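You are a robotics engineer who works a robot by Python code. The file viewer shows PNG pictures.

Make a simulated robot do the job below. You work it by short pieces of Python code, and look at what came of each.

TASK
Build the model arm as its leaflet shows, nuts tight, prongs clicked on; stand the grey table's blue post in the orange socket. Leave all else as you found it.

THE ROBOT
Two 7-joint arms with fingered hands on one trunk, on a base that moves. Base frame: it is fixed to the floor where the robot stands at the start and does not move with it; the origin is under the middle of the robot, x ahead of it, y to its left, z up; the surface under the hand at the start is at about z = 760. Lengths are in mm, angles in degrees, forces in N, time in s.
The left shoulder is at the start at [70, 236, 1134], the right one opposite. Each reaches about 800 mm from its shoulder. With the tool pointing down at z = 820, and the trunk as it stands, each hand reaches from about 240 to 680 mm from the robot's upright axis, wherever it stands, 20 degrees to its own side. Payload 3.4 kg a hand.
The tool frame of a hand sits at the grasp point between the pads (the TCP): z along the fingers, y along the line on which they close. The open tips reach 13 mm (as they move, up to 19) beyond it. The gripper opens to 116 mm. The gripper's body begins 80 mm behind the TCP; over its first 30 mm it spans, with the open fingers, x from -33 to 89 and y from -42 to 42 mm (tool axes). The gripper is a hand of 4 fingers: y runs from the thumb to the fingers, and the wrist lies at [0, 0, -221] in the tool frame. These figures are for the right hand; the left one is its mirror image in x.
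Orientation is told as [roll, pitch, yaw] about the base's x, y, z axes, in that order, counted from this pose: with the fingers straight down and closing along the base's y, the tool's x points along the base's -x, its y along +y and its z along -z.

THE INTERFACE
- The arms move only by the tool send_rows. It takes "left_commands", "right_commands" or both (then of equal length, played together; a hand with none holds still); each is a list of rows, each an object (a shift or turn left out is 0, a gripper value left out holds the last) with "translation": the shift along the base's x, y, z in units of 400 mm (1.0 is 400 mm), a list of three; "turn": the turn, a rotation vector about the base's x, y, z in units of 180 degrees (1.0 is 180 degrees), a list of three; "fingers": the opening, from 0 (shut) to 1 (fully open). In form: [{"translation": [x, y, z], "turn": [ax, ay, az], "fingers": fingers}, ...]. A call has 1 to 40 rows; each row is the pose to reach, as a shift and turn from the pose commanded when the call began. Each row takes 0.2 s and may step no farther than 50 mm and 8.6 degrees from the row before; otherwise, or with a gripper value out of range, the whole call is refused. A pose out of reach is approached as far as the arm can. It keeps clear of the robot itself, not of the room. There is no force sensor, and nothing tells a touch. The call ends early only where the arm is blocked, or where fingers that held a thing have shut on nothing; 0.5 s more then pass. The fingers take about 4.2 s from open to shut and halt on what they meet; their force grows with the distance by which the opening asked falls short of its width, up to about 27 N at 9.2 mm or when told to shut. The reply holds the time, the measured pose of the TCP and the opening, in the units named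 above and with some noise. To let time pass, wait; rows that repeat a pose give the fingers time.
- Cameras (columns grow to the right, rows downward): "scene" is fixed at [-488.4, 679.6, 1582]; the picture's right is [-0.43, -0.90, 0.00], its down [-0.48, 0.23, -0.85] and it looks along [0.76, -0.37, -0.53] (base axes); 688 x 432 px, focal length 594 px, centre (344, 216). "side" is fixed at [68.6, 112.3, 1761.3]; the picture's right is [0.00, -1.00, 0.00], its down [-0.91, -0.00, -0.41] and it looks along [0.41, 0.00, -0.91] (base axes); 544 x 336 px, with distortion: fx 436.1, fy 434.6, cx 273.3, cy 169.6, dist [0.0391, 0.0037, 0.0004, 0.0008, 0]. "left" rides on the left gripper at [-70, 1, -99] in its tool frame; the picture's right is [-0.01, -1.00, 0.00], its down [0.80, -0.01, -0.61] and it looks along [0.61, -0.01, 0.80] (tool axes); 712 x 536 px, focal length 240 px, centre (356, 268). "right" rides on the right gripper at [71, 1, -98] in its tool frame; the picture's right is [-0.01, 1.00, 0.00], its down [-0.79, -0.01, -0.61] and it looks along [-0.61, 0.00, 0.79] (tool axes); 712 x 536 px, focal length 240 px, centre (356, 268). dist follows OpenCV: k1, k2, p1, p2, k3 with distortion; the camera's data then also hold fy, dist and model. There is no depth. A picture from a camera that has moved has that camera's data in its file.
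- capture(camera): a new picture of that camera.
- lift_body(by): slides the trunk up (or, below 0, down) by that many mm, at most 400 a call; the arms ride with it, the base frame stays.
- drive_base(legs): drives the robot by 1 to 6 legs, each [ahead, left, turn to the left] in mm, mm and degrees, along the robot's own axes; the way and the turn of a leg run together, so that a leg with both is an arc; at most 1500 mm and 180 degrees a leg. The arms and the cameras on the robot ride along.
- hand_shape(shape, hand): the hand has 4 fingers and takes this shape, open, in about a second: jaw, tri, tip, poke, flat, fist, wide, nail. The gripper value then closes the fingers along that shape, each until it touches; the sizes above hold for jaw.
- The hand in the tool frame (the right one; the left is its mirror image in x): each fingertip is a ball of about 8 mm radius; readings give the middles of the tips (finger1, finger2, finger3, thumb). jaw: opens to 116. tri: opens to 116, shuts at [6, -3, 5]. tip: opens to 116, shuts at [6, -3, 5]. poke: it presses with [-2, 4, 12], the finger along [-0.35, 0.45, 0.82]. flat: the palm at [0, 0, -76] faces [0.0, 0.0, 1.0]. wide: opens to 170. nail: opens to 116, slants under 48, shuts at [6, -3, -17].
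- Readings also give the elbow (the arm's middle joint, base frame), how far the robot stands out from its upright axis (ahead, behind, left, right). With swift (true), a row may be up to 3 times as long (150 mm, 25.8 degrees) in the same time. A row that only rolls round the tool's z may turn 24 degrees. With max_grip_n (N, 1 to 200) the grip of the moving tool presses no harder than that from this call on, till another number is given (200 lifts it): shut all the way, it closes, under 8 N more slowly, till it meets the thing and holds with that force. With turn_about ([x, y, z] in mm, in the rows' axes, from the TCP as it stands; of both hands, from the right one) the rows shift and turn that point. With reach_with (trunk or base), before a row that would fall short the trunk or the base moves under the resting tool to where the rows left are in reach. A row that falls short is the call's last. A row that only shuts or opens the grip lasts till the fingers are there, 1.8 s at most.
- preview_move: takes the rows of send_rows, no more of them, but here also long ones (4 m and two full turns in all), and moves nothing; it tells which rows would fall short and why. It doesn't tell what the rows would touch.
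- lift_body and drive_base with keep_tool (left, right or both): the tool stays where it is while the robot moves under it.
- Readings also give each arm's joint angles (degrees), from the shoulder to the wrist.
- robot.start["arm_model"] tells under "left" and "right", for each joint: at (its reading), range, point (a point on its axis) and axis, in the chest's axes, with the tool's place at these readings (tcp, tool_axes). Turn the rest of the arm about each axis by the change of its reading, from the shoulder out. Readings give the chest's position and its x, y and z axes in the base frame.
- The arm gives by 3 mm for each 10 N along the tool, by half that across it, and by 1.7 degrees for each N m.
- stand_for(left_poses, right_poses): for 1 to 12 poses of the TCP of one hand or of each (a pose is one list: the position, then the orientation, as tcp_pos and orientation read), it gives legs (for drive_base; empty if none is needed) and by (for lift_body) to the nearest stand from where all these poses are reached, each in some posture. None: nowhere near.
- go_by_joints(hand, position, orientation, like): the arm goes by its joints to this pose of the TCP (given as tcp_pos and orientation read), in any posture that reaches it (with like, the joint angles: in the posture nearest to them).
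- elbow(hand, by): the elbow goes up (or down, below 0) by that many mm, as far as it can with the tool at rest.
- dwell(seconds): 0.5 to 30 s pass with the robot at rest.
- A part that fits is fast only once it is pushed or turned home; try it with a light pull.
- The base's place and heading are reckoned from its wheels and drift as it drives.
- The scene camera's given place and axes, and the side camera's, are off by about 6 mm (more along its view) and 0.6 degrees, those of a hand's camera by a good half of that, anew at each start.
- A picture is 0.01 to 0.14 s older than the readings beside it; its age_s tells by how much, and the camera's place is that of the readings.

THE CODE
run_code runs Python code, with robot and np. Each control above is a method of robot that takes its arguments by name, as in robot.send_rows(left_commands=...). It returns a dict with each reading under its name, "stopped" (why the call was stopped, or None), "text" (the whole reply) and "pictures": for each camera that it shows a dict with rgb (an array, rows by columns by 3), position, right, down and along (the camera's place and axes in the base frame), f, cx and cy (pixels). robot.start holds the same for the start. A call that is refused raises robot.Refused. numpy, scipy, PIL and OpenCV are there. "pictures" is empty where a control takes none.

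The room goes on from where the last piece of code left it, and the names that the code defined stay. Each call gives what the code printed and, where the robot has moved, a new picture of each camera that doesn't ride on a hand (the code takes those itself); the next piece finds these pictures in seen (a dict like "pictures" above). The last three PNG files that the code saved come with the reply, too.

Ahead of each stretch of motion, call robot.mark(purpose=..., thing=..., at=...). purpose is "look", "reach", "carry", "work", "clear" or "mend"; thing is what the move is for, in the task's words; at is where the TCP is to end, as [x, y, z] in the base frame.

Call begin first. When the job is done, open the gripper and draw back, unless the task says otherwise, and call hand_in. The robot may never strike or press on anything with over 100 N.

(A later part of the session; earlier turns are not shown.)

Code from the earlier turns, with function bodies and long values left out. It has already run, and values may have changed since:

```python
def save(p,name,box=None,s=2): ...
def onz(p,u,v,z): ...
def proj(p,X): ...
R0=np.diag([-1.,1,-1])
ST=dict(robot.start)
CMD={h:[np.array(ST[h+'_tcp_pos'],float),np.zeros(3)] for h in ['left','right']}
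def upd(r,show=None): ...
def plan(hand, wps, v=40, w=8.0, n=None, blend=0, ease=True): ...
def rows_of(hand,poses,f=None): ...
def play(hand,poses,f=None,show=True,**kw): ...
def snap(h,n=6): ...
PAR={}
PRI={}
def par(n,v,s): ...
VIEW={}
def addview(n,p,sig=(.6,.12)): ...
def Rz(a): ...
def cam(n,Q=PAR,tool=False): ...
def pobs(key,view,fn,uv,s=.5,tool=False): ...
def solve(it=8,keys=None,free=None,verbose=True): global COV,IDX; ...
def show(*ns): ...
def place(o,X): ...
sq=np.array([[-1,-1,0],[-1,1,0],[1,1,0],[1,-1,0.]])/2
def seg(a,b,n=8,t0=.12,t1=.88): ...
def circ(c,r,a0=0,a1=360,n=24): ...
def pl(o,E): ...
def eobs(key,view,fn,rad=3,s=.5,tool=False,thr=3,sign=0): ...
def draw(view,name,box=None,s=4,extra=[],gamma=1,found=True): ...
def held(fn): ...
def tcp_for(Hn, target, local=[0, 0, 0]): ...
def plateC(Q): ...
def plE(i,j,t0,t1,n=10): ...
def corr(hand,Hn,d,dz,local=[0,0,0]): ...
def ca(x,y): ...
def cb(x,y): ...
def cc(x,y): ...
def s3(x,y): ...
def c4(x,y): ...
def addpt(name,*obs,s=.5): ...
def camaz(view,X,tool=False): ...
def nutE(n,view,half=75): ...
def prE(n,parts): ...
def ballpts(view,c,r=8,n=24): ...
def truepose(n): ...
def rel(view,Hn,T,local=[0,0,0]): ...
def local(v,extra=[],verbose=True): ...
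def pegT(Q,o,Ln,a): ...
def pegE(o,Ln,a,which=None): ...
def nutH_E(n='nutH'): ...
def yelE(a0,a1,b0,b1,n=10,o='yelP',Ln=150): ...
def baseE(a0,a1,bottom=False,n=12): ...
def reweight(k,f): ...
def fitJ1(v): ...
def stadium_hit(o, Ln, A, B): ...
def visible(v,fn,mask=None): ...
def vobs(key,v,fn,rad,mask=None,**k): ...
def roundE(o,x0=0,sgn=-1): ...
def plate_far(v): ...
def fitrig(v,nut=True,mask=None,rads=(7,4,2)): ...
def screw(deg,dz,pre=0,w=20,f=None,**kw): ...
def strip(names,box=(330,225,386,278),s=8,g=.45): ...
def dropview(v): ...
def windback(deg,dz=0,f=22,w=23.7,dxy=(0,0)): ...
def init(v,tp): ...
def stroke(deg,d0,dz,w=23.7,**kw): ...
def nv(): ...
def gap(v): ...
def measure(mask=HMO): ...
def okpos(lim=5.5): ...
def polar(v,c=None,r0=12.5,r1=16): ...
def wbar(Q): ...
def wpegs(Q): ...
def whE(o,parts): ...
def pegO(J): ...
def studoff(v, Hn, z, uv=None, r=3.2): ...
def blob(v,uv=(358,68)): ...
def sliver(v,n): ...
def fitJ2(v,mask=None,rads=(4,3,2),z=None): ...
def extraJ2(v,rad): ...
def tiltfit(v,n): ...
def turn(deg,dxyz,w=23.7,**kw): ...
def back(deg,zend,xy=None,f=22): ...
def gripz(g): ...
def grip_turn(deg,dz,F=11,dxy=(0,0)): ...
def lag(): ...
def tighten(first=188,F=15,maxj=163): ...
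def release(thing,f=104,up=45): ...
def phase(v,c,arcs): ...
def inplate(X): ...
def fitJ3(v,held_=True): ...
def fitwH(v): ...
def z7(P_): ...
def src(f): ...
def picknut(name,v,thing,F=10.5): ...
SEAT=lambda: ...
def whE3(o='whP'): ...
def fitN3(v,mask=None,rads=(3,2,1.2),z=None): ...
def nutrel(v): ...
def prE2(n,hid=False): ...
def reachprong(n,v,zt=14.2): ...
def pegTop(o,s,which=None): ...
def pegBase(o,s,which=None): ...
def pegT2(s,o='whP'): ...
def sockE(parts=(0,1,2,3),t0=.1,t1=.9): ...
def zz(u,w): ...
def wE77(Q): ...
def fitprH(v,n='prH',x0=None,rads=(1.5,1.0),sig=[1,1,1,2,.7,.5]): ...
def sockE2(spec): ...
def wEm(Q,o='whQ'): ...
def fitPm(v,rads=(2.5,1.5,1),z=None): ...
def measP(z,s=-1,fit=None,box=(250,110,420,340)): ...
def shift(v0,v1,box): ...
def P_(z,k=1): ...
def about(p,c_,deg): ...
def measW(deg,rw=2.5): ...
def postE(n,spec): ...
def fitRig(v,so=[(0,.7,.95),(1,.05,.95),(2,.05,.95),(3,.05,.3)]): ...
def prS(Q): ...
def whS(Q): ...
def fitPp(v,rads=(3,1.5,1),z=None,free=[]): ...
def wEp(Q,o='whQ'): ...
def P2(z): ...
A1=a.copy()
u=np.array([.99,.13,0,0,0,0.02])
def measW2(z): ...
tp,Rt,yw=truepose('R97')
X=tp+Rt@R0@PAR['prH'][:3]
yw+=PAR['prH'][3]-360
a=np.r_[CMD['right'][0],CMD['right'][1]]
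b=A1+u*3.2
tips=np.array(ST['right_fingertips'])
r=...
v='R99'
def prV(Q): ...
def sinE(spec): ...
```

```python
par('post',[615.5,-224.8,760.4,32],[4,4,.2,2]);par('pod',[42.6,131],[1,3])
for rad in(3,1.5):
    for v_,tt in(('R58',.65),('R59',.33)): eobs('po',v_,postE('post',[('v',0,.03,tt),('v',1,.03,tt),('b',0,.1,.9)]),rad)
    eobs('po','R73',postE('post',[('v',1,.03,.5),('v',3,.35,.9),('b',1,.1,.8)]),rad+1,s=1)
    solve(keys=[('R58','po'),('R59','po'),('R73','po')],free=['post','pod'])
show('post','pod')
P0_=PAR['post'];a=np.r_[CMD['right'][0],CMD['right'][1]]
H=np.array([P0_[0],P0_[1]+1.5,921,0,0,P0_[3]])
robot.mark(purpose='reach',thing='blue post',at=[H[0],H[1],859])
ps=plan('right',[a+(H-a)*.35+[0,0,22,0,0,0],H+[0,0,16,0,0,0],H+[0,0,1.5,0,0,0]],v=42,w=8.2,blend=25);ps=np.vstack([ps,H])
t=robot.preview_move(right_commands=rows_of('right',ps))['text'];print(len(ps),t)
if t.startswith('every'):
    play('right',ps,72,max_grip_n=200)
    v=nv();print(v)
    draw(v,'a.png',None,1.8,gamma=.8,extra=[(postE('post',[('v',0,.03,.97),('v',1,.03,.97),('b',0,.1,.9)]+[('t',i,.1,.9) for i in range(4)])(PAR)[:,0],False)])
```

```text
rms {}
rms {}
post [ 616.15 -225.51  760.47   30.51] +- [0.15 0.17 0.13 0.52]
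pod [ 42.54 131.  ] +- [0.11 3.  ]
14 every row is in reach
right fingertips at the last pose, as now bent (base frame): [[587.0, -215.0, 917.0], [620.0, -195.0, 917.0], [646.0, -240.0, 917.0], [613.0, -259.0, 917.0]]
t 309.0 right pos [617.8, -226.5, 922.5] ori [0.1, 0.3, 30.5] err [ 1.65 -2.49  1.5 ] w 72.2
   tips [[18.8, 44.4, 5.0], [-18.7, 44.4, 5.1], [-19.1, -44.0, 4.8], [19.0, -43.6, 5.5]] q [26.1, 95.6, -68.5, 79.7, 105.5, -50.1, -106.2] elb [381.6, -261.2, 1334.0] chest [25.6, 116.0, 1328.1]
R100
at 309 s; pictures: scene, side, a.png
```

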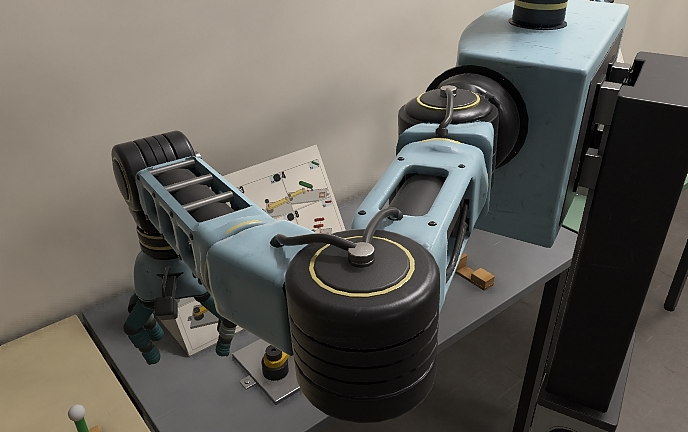

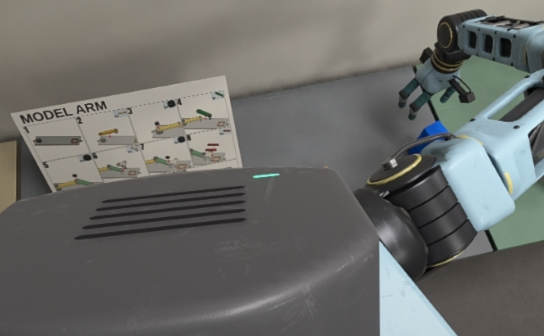

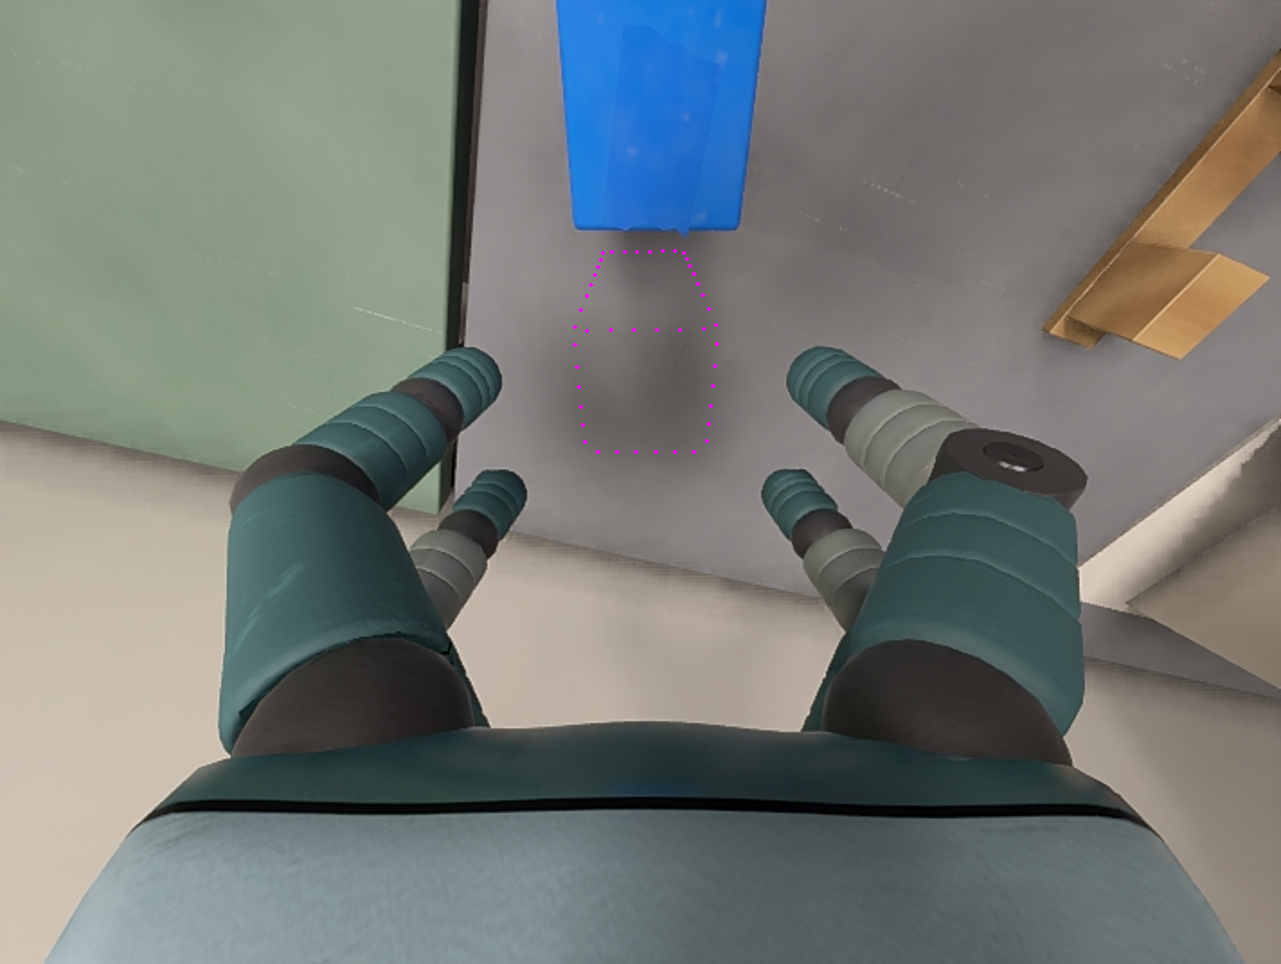

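```python
v=nv();print(v)
c=cam(v)
for uv in [(575,229),(741,229),(557,2),(767,2)]: print(onz(c,uv[0]/1.8,uv[1]/1.8,802.5))
S6=snap('side',6);addview('S6',S6);C6=snap('scene',6);addview('C6',C6)
save(S6,'a.png',(340,60,544,260),5)
# heights of grooves from R73 along corner 1 and 2
c=cam('R73');cs=place(PAR['post'],sq*42.5)
for k_,uvs in((1,[(183/4,230+250/4)]),(2,[(512/4,230+335/4),(228/4,230+610/4)])):
    for uv in uvs:
        zs=np.arange(760,960,.25);pp=proj(c,np.c_[np.tile(cs[k_][:2],(len(zs),1)),zs]);e=np.linalg.norm(pp-uv,axis=1);print(k_,zs[e.argmin()]-760.4,e.min())
print([k for k in VIEW if k[0] in 'SC'])
ex=[(np.concatenate([place(PAR['post'],sq*42.5+[0,0,h_]) for h_ in(0,131,160)]),False)]
draw('S5','b.png',(370,70,460,160),10,extra=ex,found=False)
draw('R1','c.png',None,1.6,extra=ex,found=False)
```

```text
R101
[ 599.53 -270.15  802.5 ]
[ 563.36 -207.38  802.5 ]
[ 541.06 -303.79  802.5 ]
[ 505.2 -241.5  802.5]
1 43.35000000000002 1.4560558107752268
2 43.35000000000002 0.7555434183276185
2 88.10000000000002 2.257207914270653
['S', 'C', 'S1', 'C1', 'S2', 'C2', 'S3', 'C3', 'S4', 'C4', 'S5', 'C5', 'S6', 'C6']
at 309 s; pictures: a.png, b.png, c.png
```

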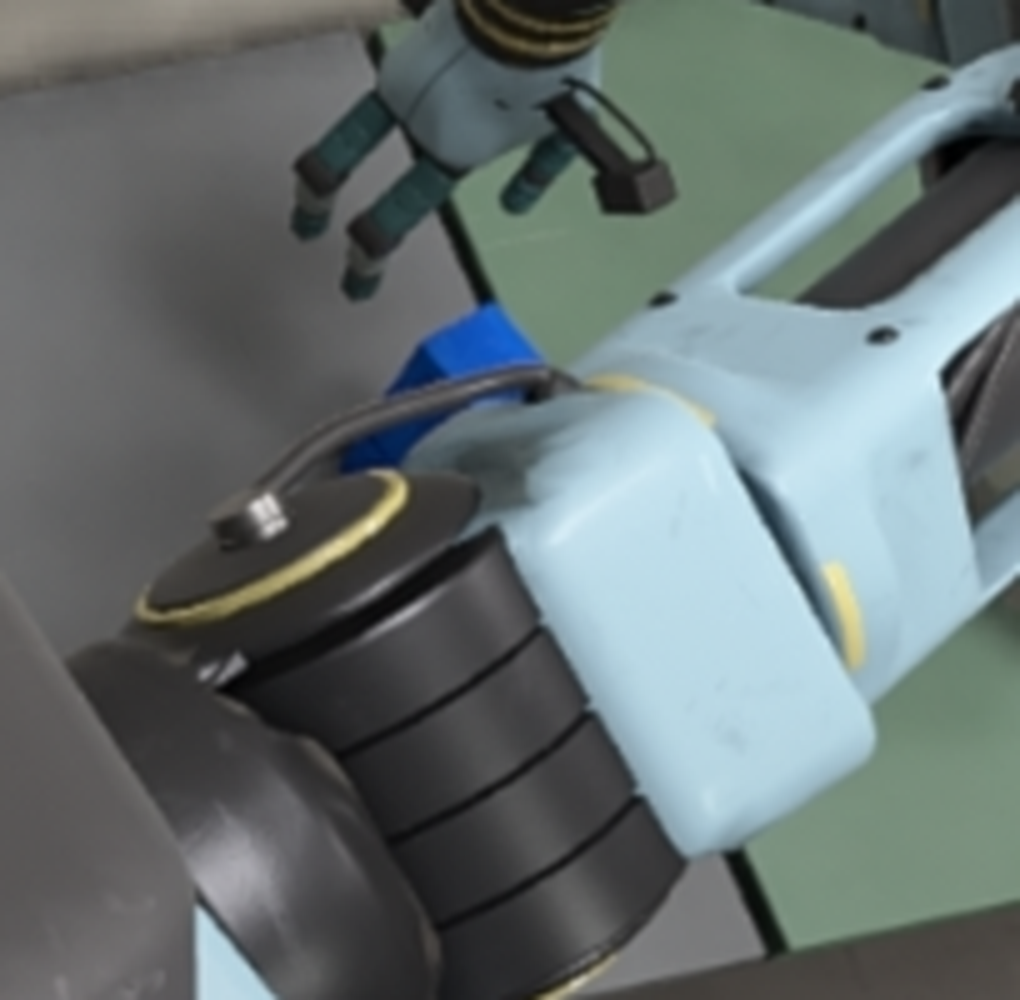

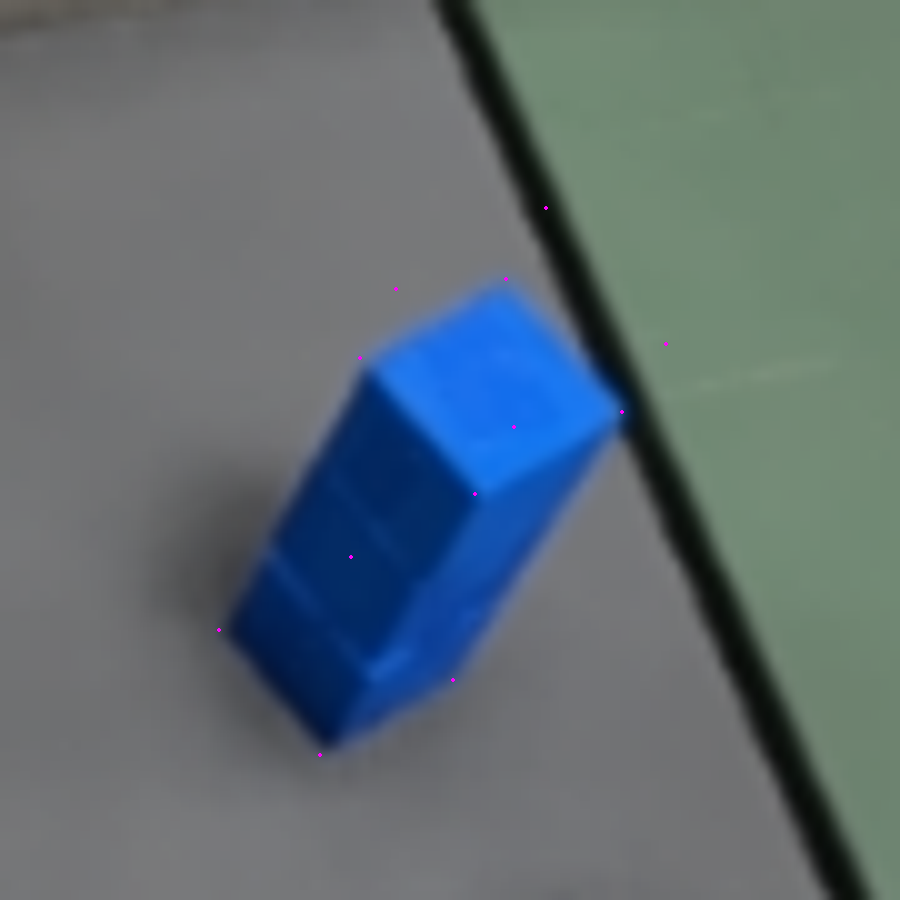

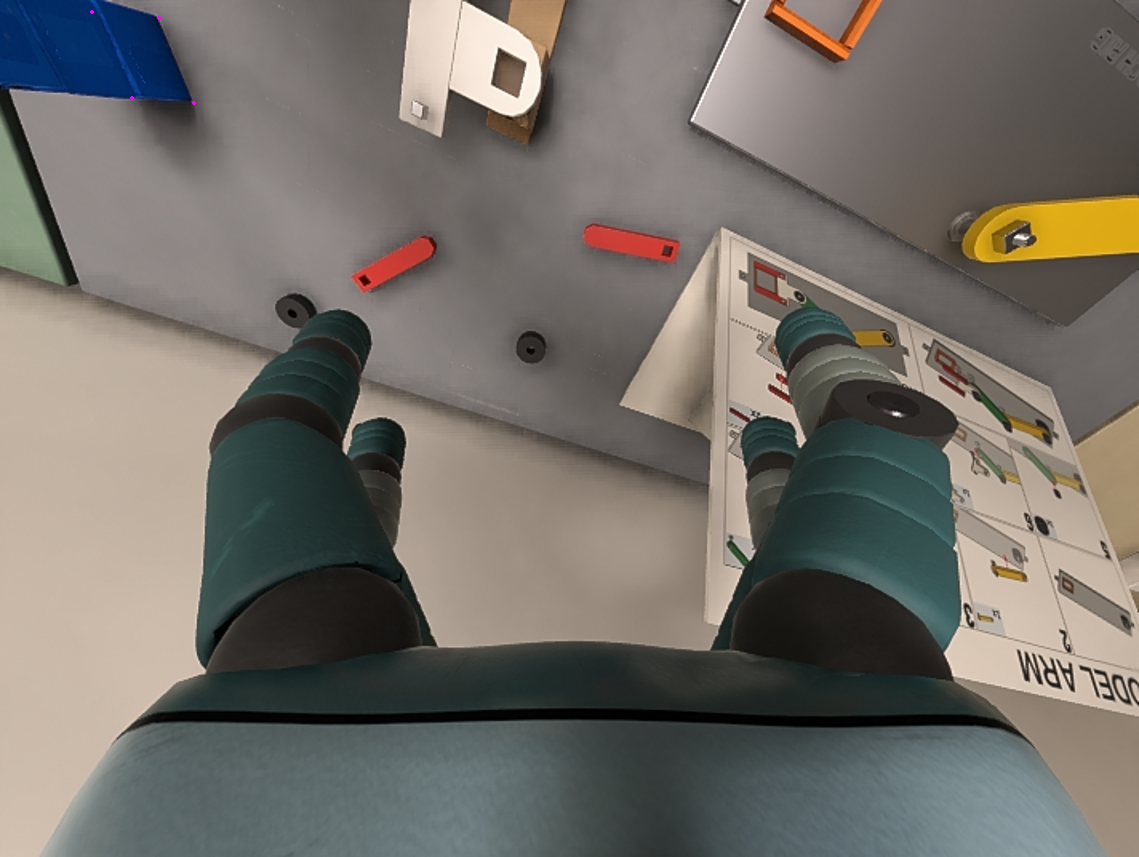

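```python
v='R101';c=cam(v)
Xs=np.array([onz(c,uv[0]/1.8,uv[1]/1.8,890.5) for uv in [(575,229),(741,229),(557,2),(767,2)]]);print(Xs,np.linalg.norm(Xs[0]-Xs[1]),np.linalg.norm(Xs[0]-Xs[2]))
f_=Rz(30)@[1,0,0];c0=Xs[:2].mean(0)-f_*21.3
par('post2',[c0[0],c0[1],760.4,30],[3,3,.2,3]);par('pod2',[42.5,130.5],[.6,1.5])
def topE(n,spec):
    def fn(Q):
        w,h=Q['pod2'];Pq=sq*w+[0,0,h]
        return pl(Q[n],np.concatenate([seg(Pq[i],Pq[(i+1)%4],8,t0,t1) for i,t0,t1 in spec]))
    return fn
for rad in(3,1.5):
    eobs('po',v,topE('post2',[(1,.15,.9),(2,.1,.9),(3,.1,.85)]),rad);solve(keys=[(v,'po')],free=['post2','pod2'])
show('post2','pod2');print(truepose(v)[0]-CMD['right'][0])
ex=[(np.concatenate([place(PAR['post2'],sq*42.5+[0,0,h_]) for h_ in(0,131)]),False)]
draw('S6','a.png',(380,90,480,190),8,extra=ex,found=False)
draw(v,'b.png',(260,0,480,200),4)
print(shift('R100','R101',(305,100,425,135)))
```

```text
[[ 584.83 -265.07  890.5 ]
 [ 563.33 -227.77  890.5 ]
 [ 550.08 -285.07  890.5 ]
 [ 528.76 -248.04  890.5 ]] 43.05665358638626 40.09084280851796
rms {}
rms {}
post2 [ 555.9  -257.22  760.41   29.85] +- [0.11 0.06 0.2  0.23]
pod2 [ 42.65 130.8 ] +- [0.39 1.16]
[ 1.51 -1.24  2.01]
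[-0. -0.]
at 309 s; pictures: a.png, b.png
```

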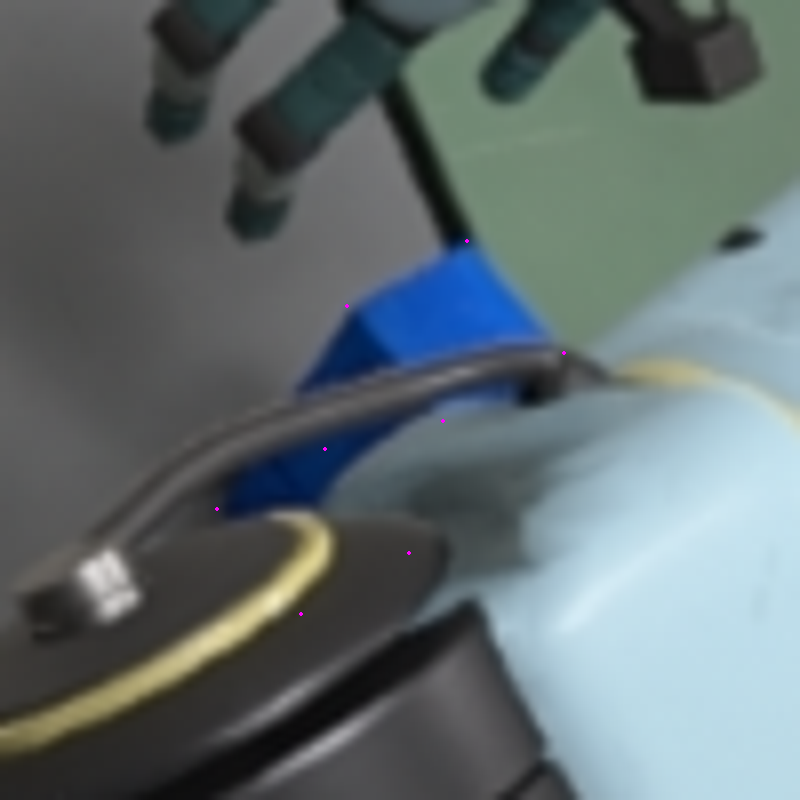

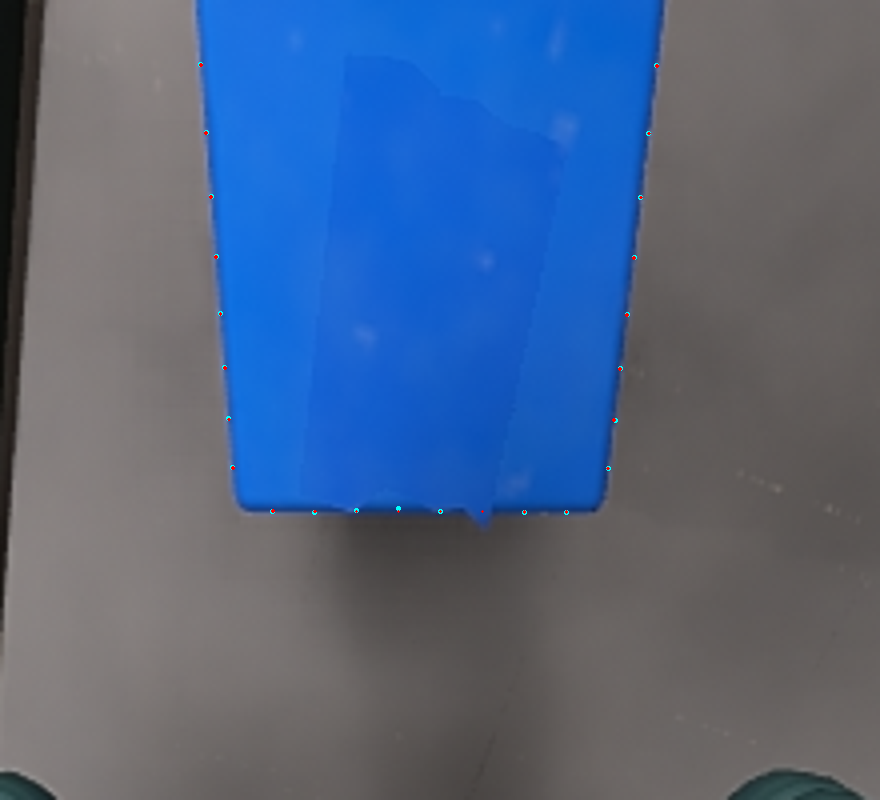

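```python
P0_=PAR['post2'];a=np.r_[CMD['right'][0],CMD['right'][1]]
G=np.array([P0_[0]+.3,P0_[1]+1.6,858.5,0,0,P0_[3]+.1])
robot.mark(purpose='reach',thing='blue post',at=G[:3].tolist())
ps=plan('right',[G+[4,2,32,0,0,0],G+[0,0,1.2,0,0,0]],v=24,blend=20);ps=np.vstack([ps,G+[0,0,.2,0,0,0],G])
play('right',ps)
v=nv();print(v);init(v,np.r_[P0_[:2],860]);PRI['v_'+v][1][:]=[3,3,1.2,.15,.15,.4]
def poE(n):
    def fn(Q):
        w,h=Q['pod2'];Pq=sq*w;T=Pq+[0,0,h-.5]
        return pl(Q[n],np.concatenate([seg(Pq[0],Pq[1],8,.12,.88),seg(Pq[0],T[0],10,.05,.62),seg(Pq[1],T[1],10,.05,.62),seg(T[2],T[3],6,.15,.85),seg(T[1],T[2],6,.15,.85),seg(T[3],T[0],6,.15,.85)]))
    return fn
for rad in(5,3,1.5): eobs('po',v,poE('post2'),rad,s=.7);local(v,verbose=rad<2)
print(truepose(v)[0]-np.r_[P0_[:2],0],truepose(v)[2])
draw(v,'a.png',None,1.8,gamma=.8)
```

```text
t 310.7 right pos [555.5, -259.7, 859.1] ori [0.1, 0.2, 30.0] err [-0.7  -4.08  0.6 ] w 72.2
   tips [[18.8, 44.4, 5.0], [-18.7, 44.4, 5.1], [-19.1, -44.0, 4.8], [19.0, -43.6, 5.5]] q [20.3, 95.4, -79.5, 81.5, 112.6, -33.9, -110.8] elb [377.6, -261.0, 1327.4] chest [25.5, 115.9, 1328.1]
R102
rms {}
[  0.28   0.22 862.38] 29.90510803922824
at 311 s; pictures: scene, side, a.png
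```

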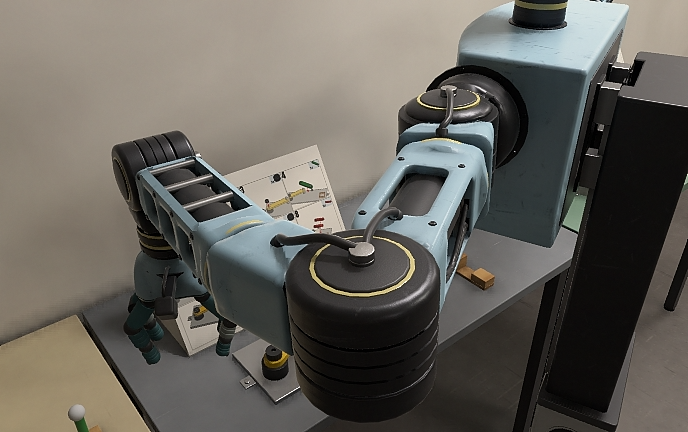

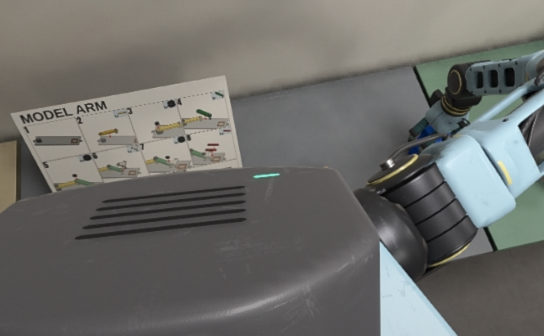

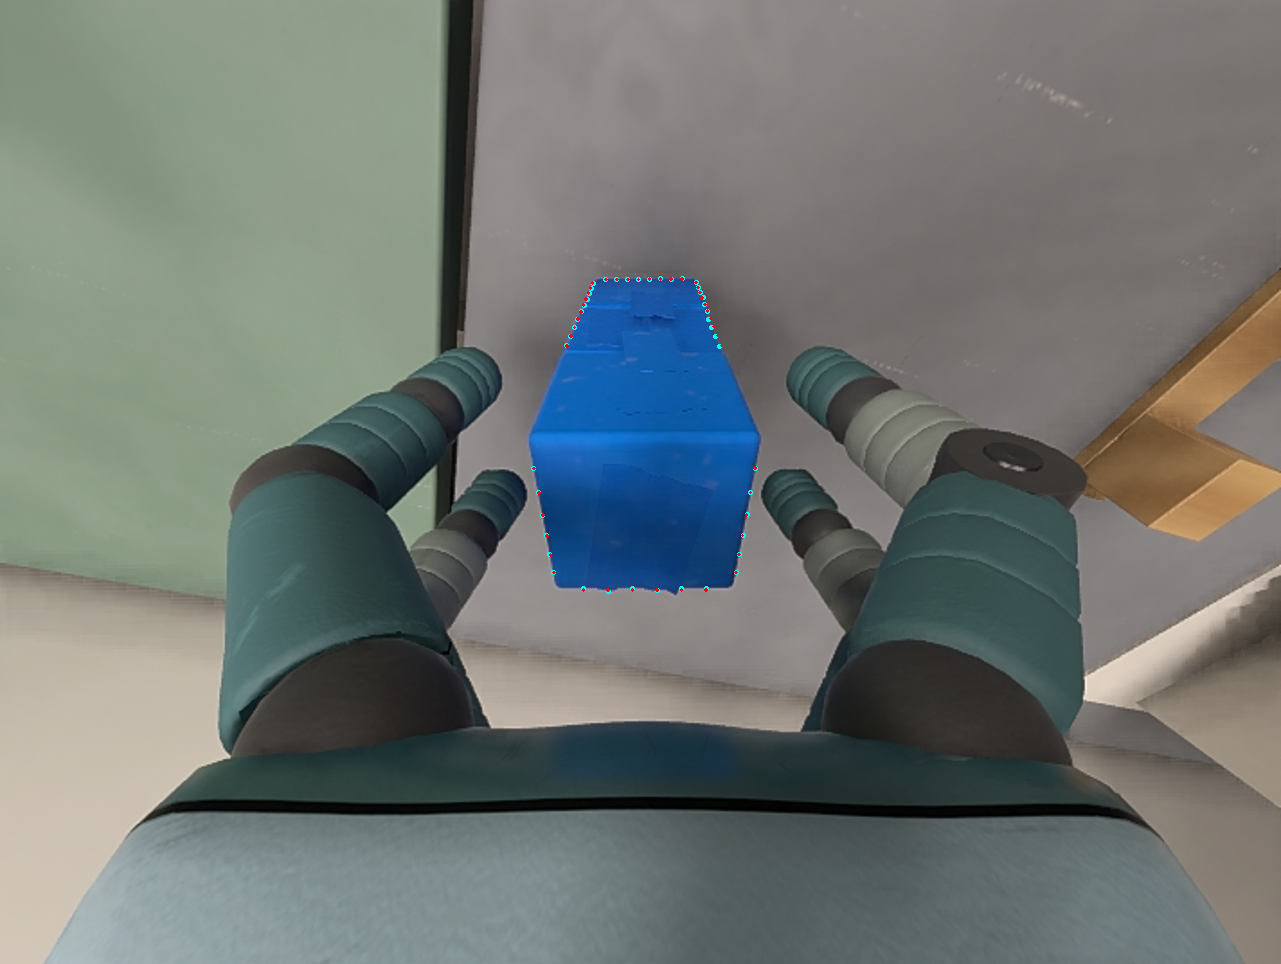

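```python
a=np.r_[CMD['right'][0],CMD['right'][1]]
PRI['v_R102'][1][2]=.6;par('pod2',[42.6,130],[.4,2]);local('R102',['pod2']);show('pod2');print(truepose('R102')[0]-np.r_[P0_[:2],0])
r=play('right',np.array([a]),0,max_grip_n=18)
def poE2(n):
    def fn(Q):
        w,h=Q['pod2'];Pq=sq*w;T=Pq+[0,0,h-.5]
        return pl(Q[n],np.concatenate([seg(Pq[0],Pq[1],8,.12,.88),seg(Pq[0],T[0],10,.05,.55),seg(Pq[1],T[1],10,.05,.55),seg(T[2],T[3],6,.15,.85),seg(T[1],T[2],6,.15,.85),seg(T[3],T[0],6,.15,.85)]))
    return fn
def fitpoH(v,x0,sig,rads=(3,1.5,1.2)):
    par('poH',x0,sig)
    for rad in rads: eobs('poH',v,held(poE2('poH')),rad,tool=True,s=.6);solve(keys=[(v,'poH')],free=['poH'],verbose=rad==rads[-1])
    show('poH')
zH=760.4-truepose('R102')[0][2]
v=nv();fitpoH(v,[0,0,zH,0,0,0],[2,2,.5,3,2,2]);draw(v,'a.png',(240,130,480,350),4.5,gamma=.8)
```

```text
rms {}
pod2 [ 42.15 129.33] +- [0.25 0.57]
[  0.9    0.57 860.14]
t 312.6 right pos [555.5, -259.6, 858.6] ori [0.1, 0.3, 30.1] err [-0.7  -3.98  0.1 ] w 38.9
   tips [[18.6, 28.2, 4.9], [-18.8, 27.3, 5.0], [-19.0, -26.8, 3.6], [19.4, -25.5, 3.8]] q [20.3, 95.4, -79.5, 81.5, 112.6, -33.9, -110.8] elb [376.8, -260.3, 1327.7] chest [25.7, 115.8, 1328.1]
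rms {}
poH [ -0.36   1.   -99.14   0.77   0.27   0.09] +- [0.14 0.18 0.2  0.38 0.1  0.17]
at 313 s; pictures: scene, side, a.png
```

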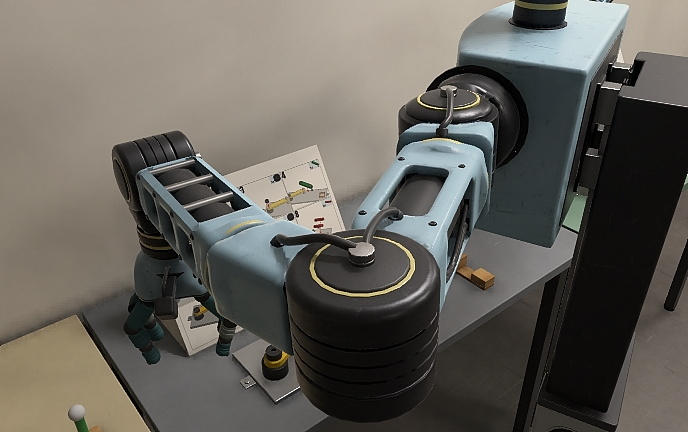

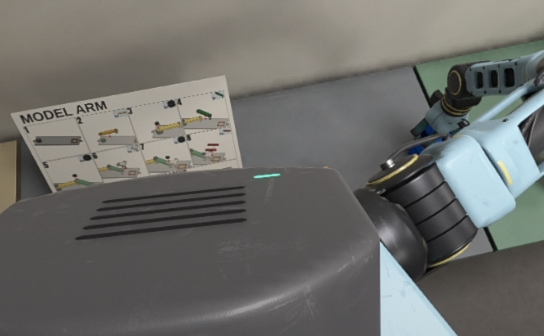

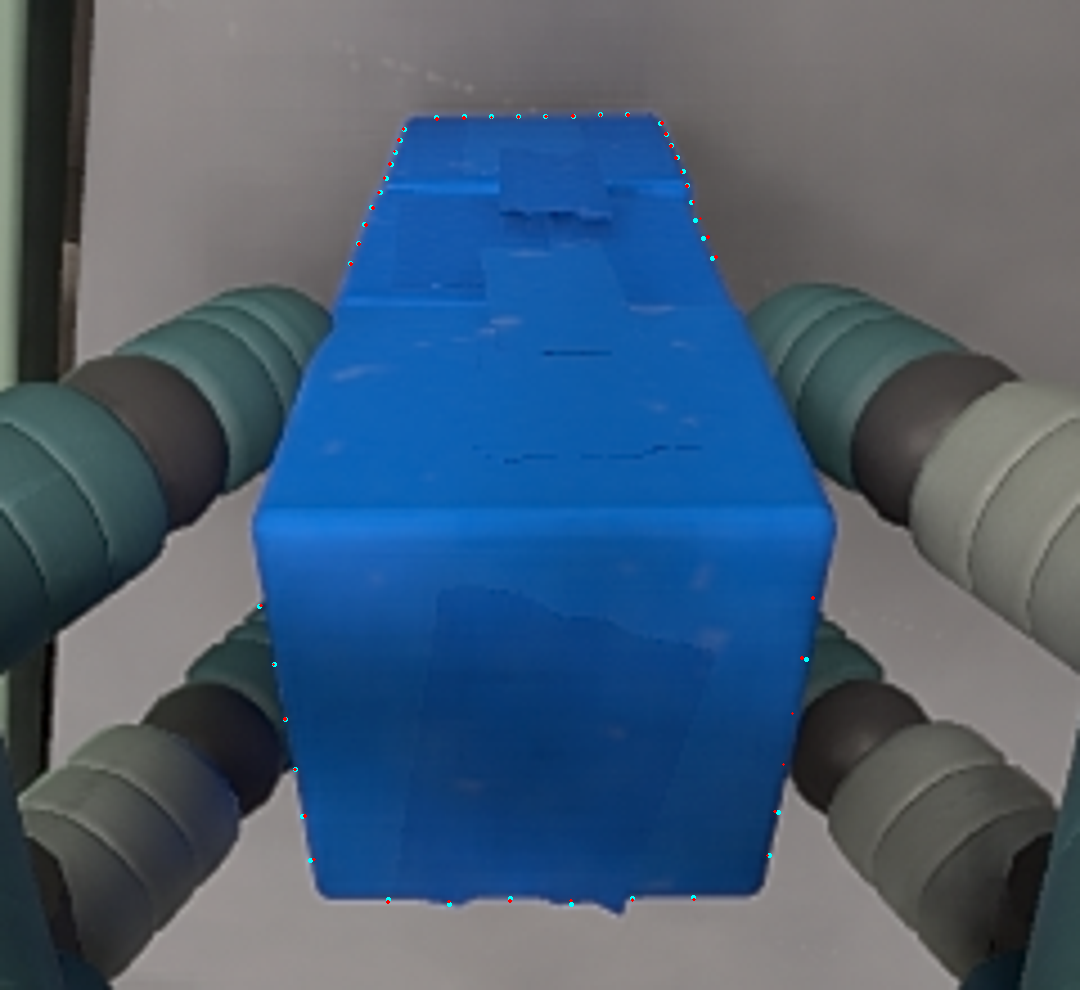

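```python
a=np.r_[CMD['right'][0],CMD['right'][1]]
SK=np.r_[PAR['sock'][:2],769.2,PAR['sock'][3]+180]
T=tcp_for('poH',SK);print(T)
back_=Rz(SK[3])@[-1,0,0]
PRE=np.r_[T[:2]+62*back_[:2]+[-1.5,1.8],T[2]+26,0,0,T[3]]
robot.mark(purpose='carry',thing='blue post',at=T[:3].tolist())
wp=[a+[0,0,28,0,0,0],[490,-170,920,0,0,48],[368,22,920,0,0,96],PRE+[.3,-1.5,.7,0,0,0]]
ps=plan('right',wp,v=30,w=8,blend=25);ps=np.vstack([a+[0,0,4,0,0,0],ps,PRE]);print(np.round(ps[:,[0,1,2,5]]))
t=robot.preview_move(right_commands=rows_of('right',ps))['text'];print(len(ps),t)
if t.startswith('every'):
    play('right',ps)
    v=nv();v=nv();print(v);init(v,PRE[:3]+[1.5,-1.8,.5]);fitpoH(v,PAR['poH'].copy(),[2,2,.7,3,2,2])
    draw(v,'a.png',None,1.8,gamma=.8,extra=[(sockE()(PAR)[:,0],False),(plE(2,0,.5,.99,14)(PAR)[:,0],False),(plE(3,1,.8,.99,8)(PAR)[:,0],False),(plE(0,1,.02,.98,14)(PAR)[:,0],False)]+[(prE2(n_)({**PAR,n_:PAR[n_][:4]})[:,0],False) for n_ in('prB','prC')])
```

```text
[335.04 129.21 868.34 101.92]
[[ 556. -256.  862.   30.]
 [ 556. -256.  873.   30.]
 [ 544. -239.  893.   33.]
 [ 526. -217.  902.   38.]
 [ 509. -194.  911.   43.]
 [ 491. -171.  918.   48.]
 [ 475. -146.  920.   54.]
 [ 459. -120.  920.   60.]
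 [ 442.  -95.  920.   67.]
 [ 426.  -70.  920.   73.]
 [ 410.  -45.  920.   79.]
 [ 394.  -19.  920.   86.]
 [ 378.    6.  920.   92.]
 [ 364.   32.  914.   97.]
 [ 353.   57.  902.  100.]
 [ 347.   69.  895.  102.]
 [ 347.   71.  894.  102.]]
17 every row is in reach
right fingertips at the last pose, as now bent (base frame): [[324.0, 43.0, 890.0], [317.0, 80.0, 890.0], [370.0, 91.0, 891.0], [377.0, 54.0, 891.0]]
t 317.4 right pos [346.6, 66.9, 895.9] ori [0.2, 0.2, 101.8] err [-0.56 -3.62  1.56] w 39.0
   tips [[18.6, 28.2, 4.9], [-18.8, 27.3, 5.0], [-19.0, -26.8, 3.6], [19.4, -25.5, 3.8]] q [17.3, 70.1, -68.3, 136.1, 39.4, -74.6, -88.6] elb [396.6, -218.1, 1219.4] chest [25.0, 117.7, 1329.7]
R105
rms {}
poH [ -0.94   0.3  -98.49  -0.15  -0.3   -0.01] +- [0.14 0.17 0.18 0.33 0.09 0.17]
at 317 s; pictures: scene, side, a.png
```

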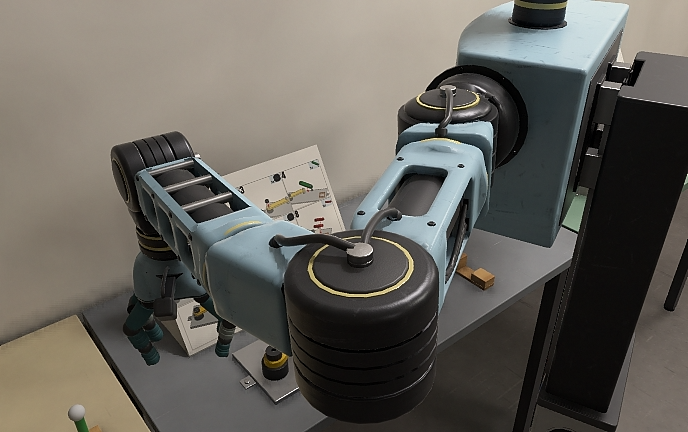

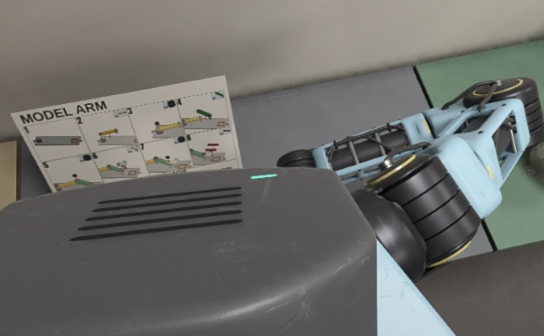

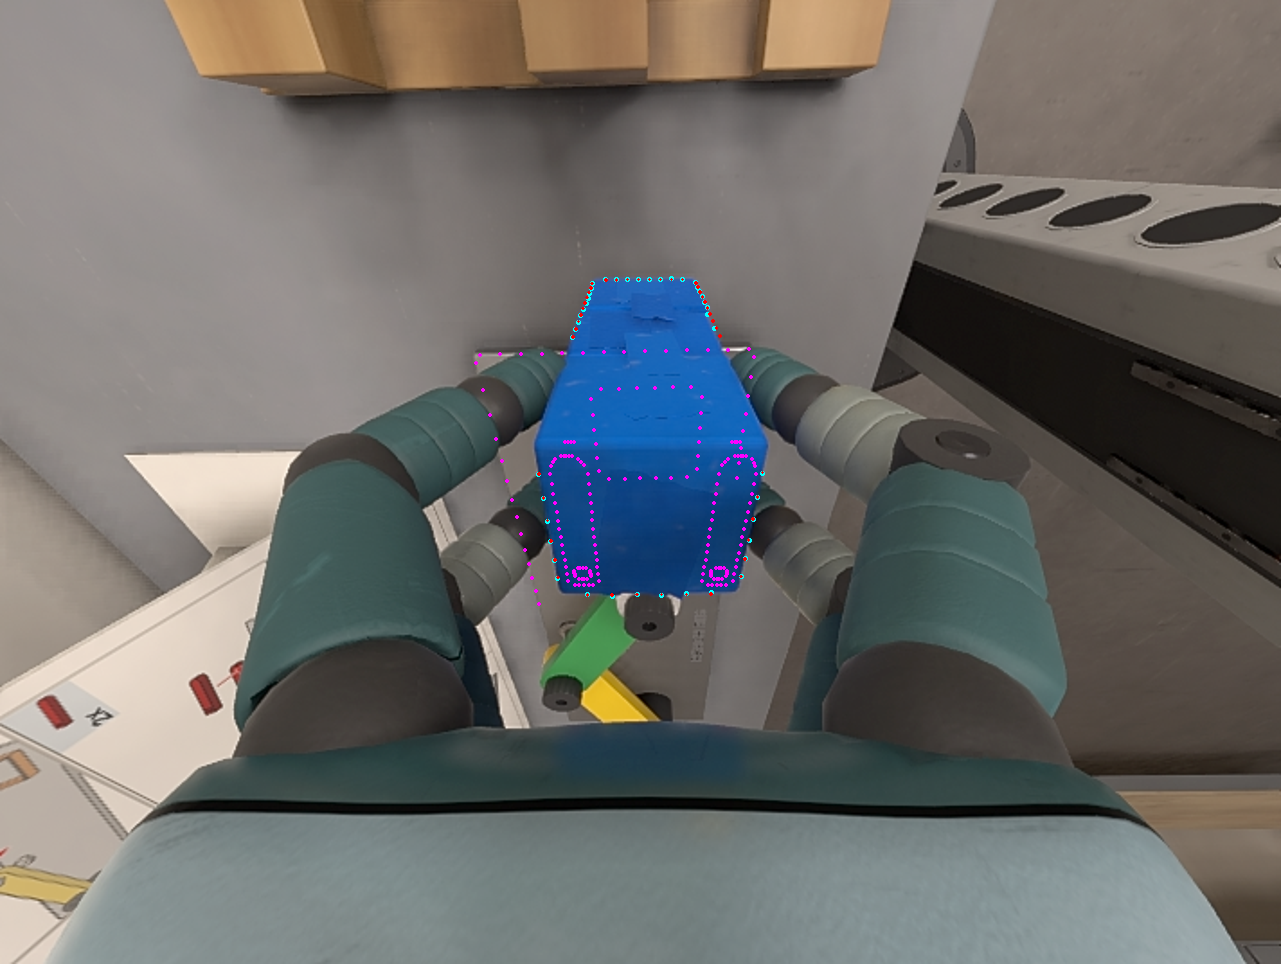

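```python
v='R105';PRI['v_'+v][1][:]=[3,3,1,.12,.12,.3]
J3n=np.r_[(place(PAR['prB'][:4],[-44.05,-35.05,0])[0])[:2],845.0];print(J3n)
pobs('c',v,lambda Q:np.vstack([plateC(Q)[[0,1]]]),np.array([[473.5,352.5],[751,347]])/1.8,.6)
local(v)
for rad in(2,1.2):
    eobs('p01',v,plE(0,1,.01,.14,5),rad,s=.8);eobs('p20',v,plE(2,0,.955,.995,4),rad,s=.8);eobs('p20b',v,plE(2,0,.5,.65,6),rad,s=.8);eobs('p31b',v,plE(3,1,.05,.45,8),rad,s=.8)
    local(v)
print(truepose(v)[0]-CMD['right'][0],truepose(v)[2],PAR['v_'+v])
print('nut3 seen at',onz(cam(v),649/1.8,625.5/1.8,845))
d=rel(v,'poH',SK);print(d,d[:3]@Rz(SK[3]))
draw(v,'a.png',(240,140,460,400),4.5,gamma=.8,extra=[(circ(J3n,14.4)[:,0],False)])
```

```text
[314.64 215.85 845.  ]
rms {}
rms {}
rms {}
[ 0.31 -1.37  1.61] 101.50787181101997 [346.48  68.09 895.2    0.14   0.23 101.63]
nut3 seen at [315.07 215.65 845.  ]
[-13.11  60.94 -28.26   1.33] [ 62.33  -0.59 -28.26]
at 317 s; pictures: a.png
```

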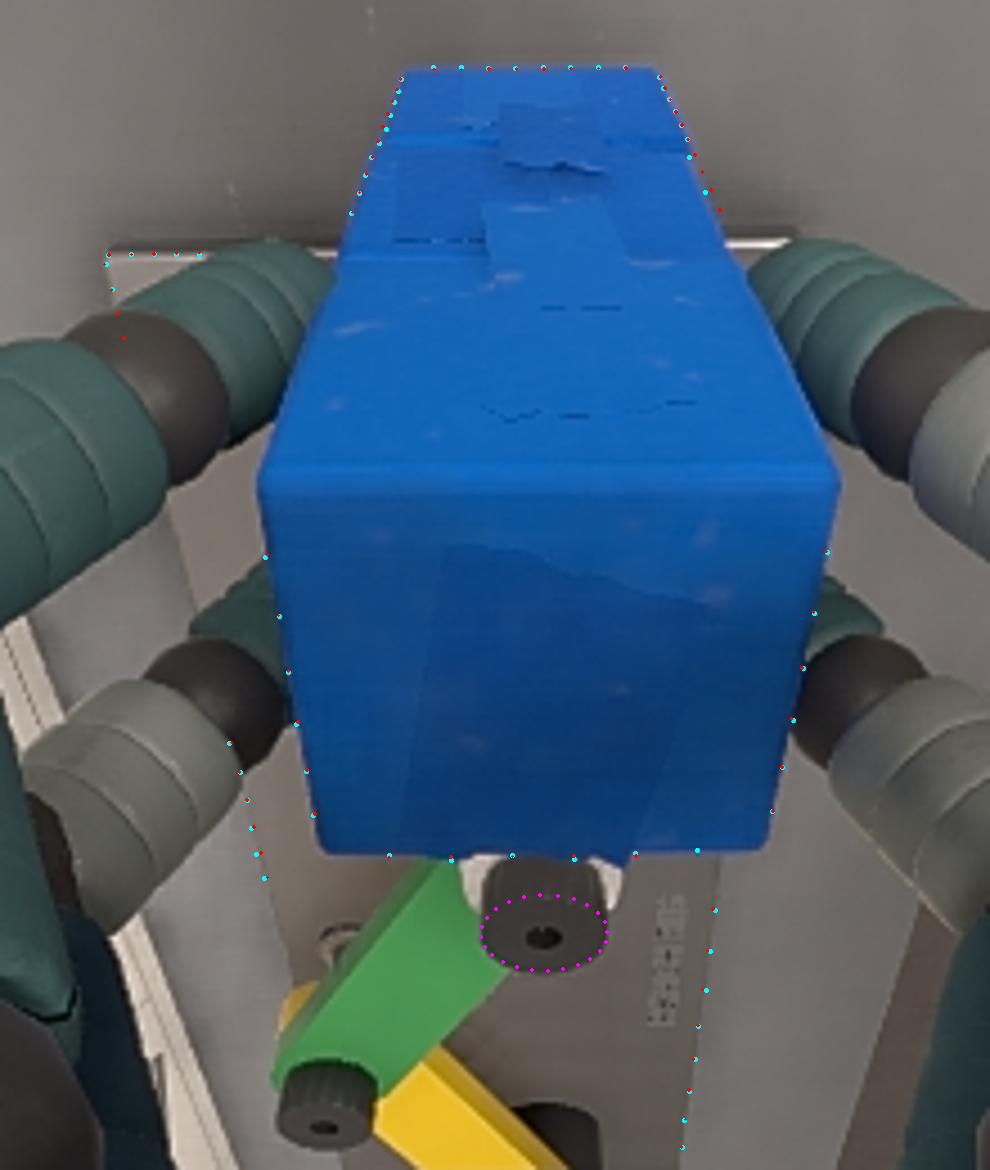

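```python
b=corr('right','poH',d*[1,1,1,.75],d[2]+19.5)
ps=plan('right',[b+[.25,-1.1,.2,0,0,0]],v=14);ps=np.vstack([ps,b+[.05,-.2,0,0,0,0],b])
z0=truepose('R105')[0]+b[:3]-CMD['right'][0]
play('right',ps)
v=nv();v=nv();print(v);init(v,z0);fitpoH(v,PAR['poH'].copy(),[2,2,.5,3,2,2])
def fitSk(v,rads=(3,1.5,1.2)):
    PRI['v_'+v][1][:]=[3,3,1.5,.12,.12,.3]
    for rad in rads:
        eobs('p01',v,plE(0,1,.05,.95,14),rad,s=.8);eobs('p20',v,plE(2,0,.82,.99,8),rad,s=.8);eobs('p31',v,plE(3,1,.93,.995,4),rad,s=.8);eobs('p31b',v,plE(3,1,.03,.3,6),rad,s=.8)
        eobs('so',v,sockE2([(2,.05,.95),(3,.03,.3),(1,.7,.97)]),rad,s=.5)
        local(v,verbose=rad==rads[-1])
    d=rel(v,'poH',SK);print(v,truepose(v)[0]-CMD['right'][0],d,d[:3]@Rz(SK[3]));return d
d=fitSk(v)
draw(v,'a.png',(250,80,470,280),5.5,gamma=.8)
```

```text
t 319.2 right pos [334.8, 127.3, 886.7] ori [0.2, -0.1, 102.7] err [ 0.77 -4.17  1.13] w 39.0
   tips [[19.4, 28.2, 4.3], [-18.8, 27.3, 5.0], [-19.0, -26.8, 3.6], [19.4, -25.5, 3.8]] q [22.9, 55.0, -71.5, 129.4, 37.8, -83.0, -86.7] elb [400.1, -164.2, 1168.8] chest [24.9, 117.9, 1329.7]
R107
rms {}
poH [ -0.76   0.82 -98.24  -0.24   0.06  -0.35] +- [0.14 0.17 0.18 0.32 0.09 0.17]
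rms {}
R107 [ 1.9  -0.83  1.51] [ -0.87  -1.03 -19.64   0.63] [ -0.82   1.07 -19.64]
at 319 s; pictures: scene, side, a.png
```

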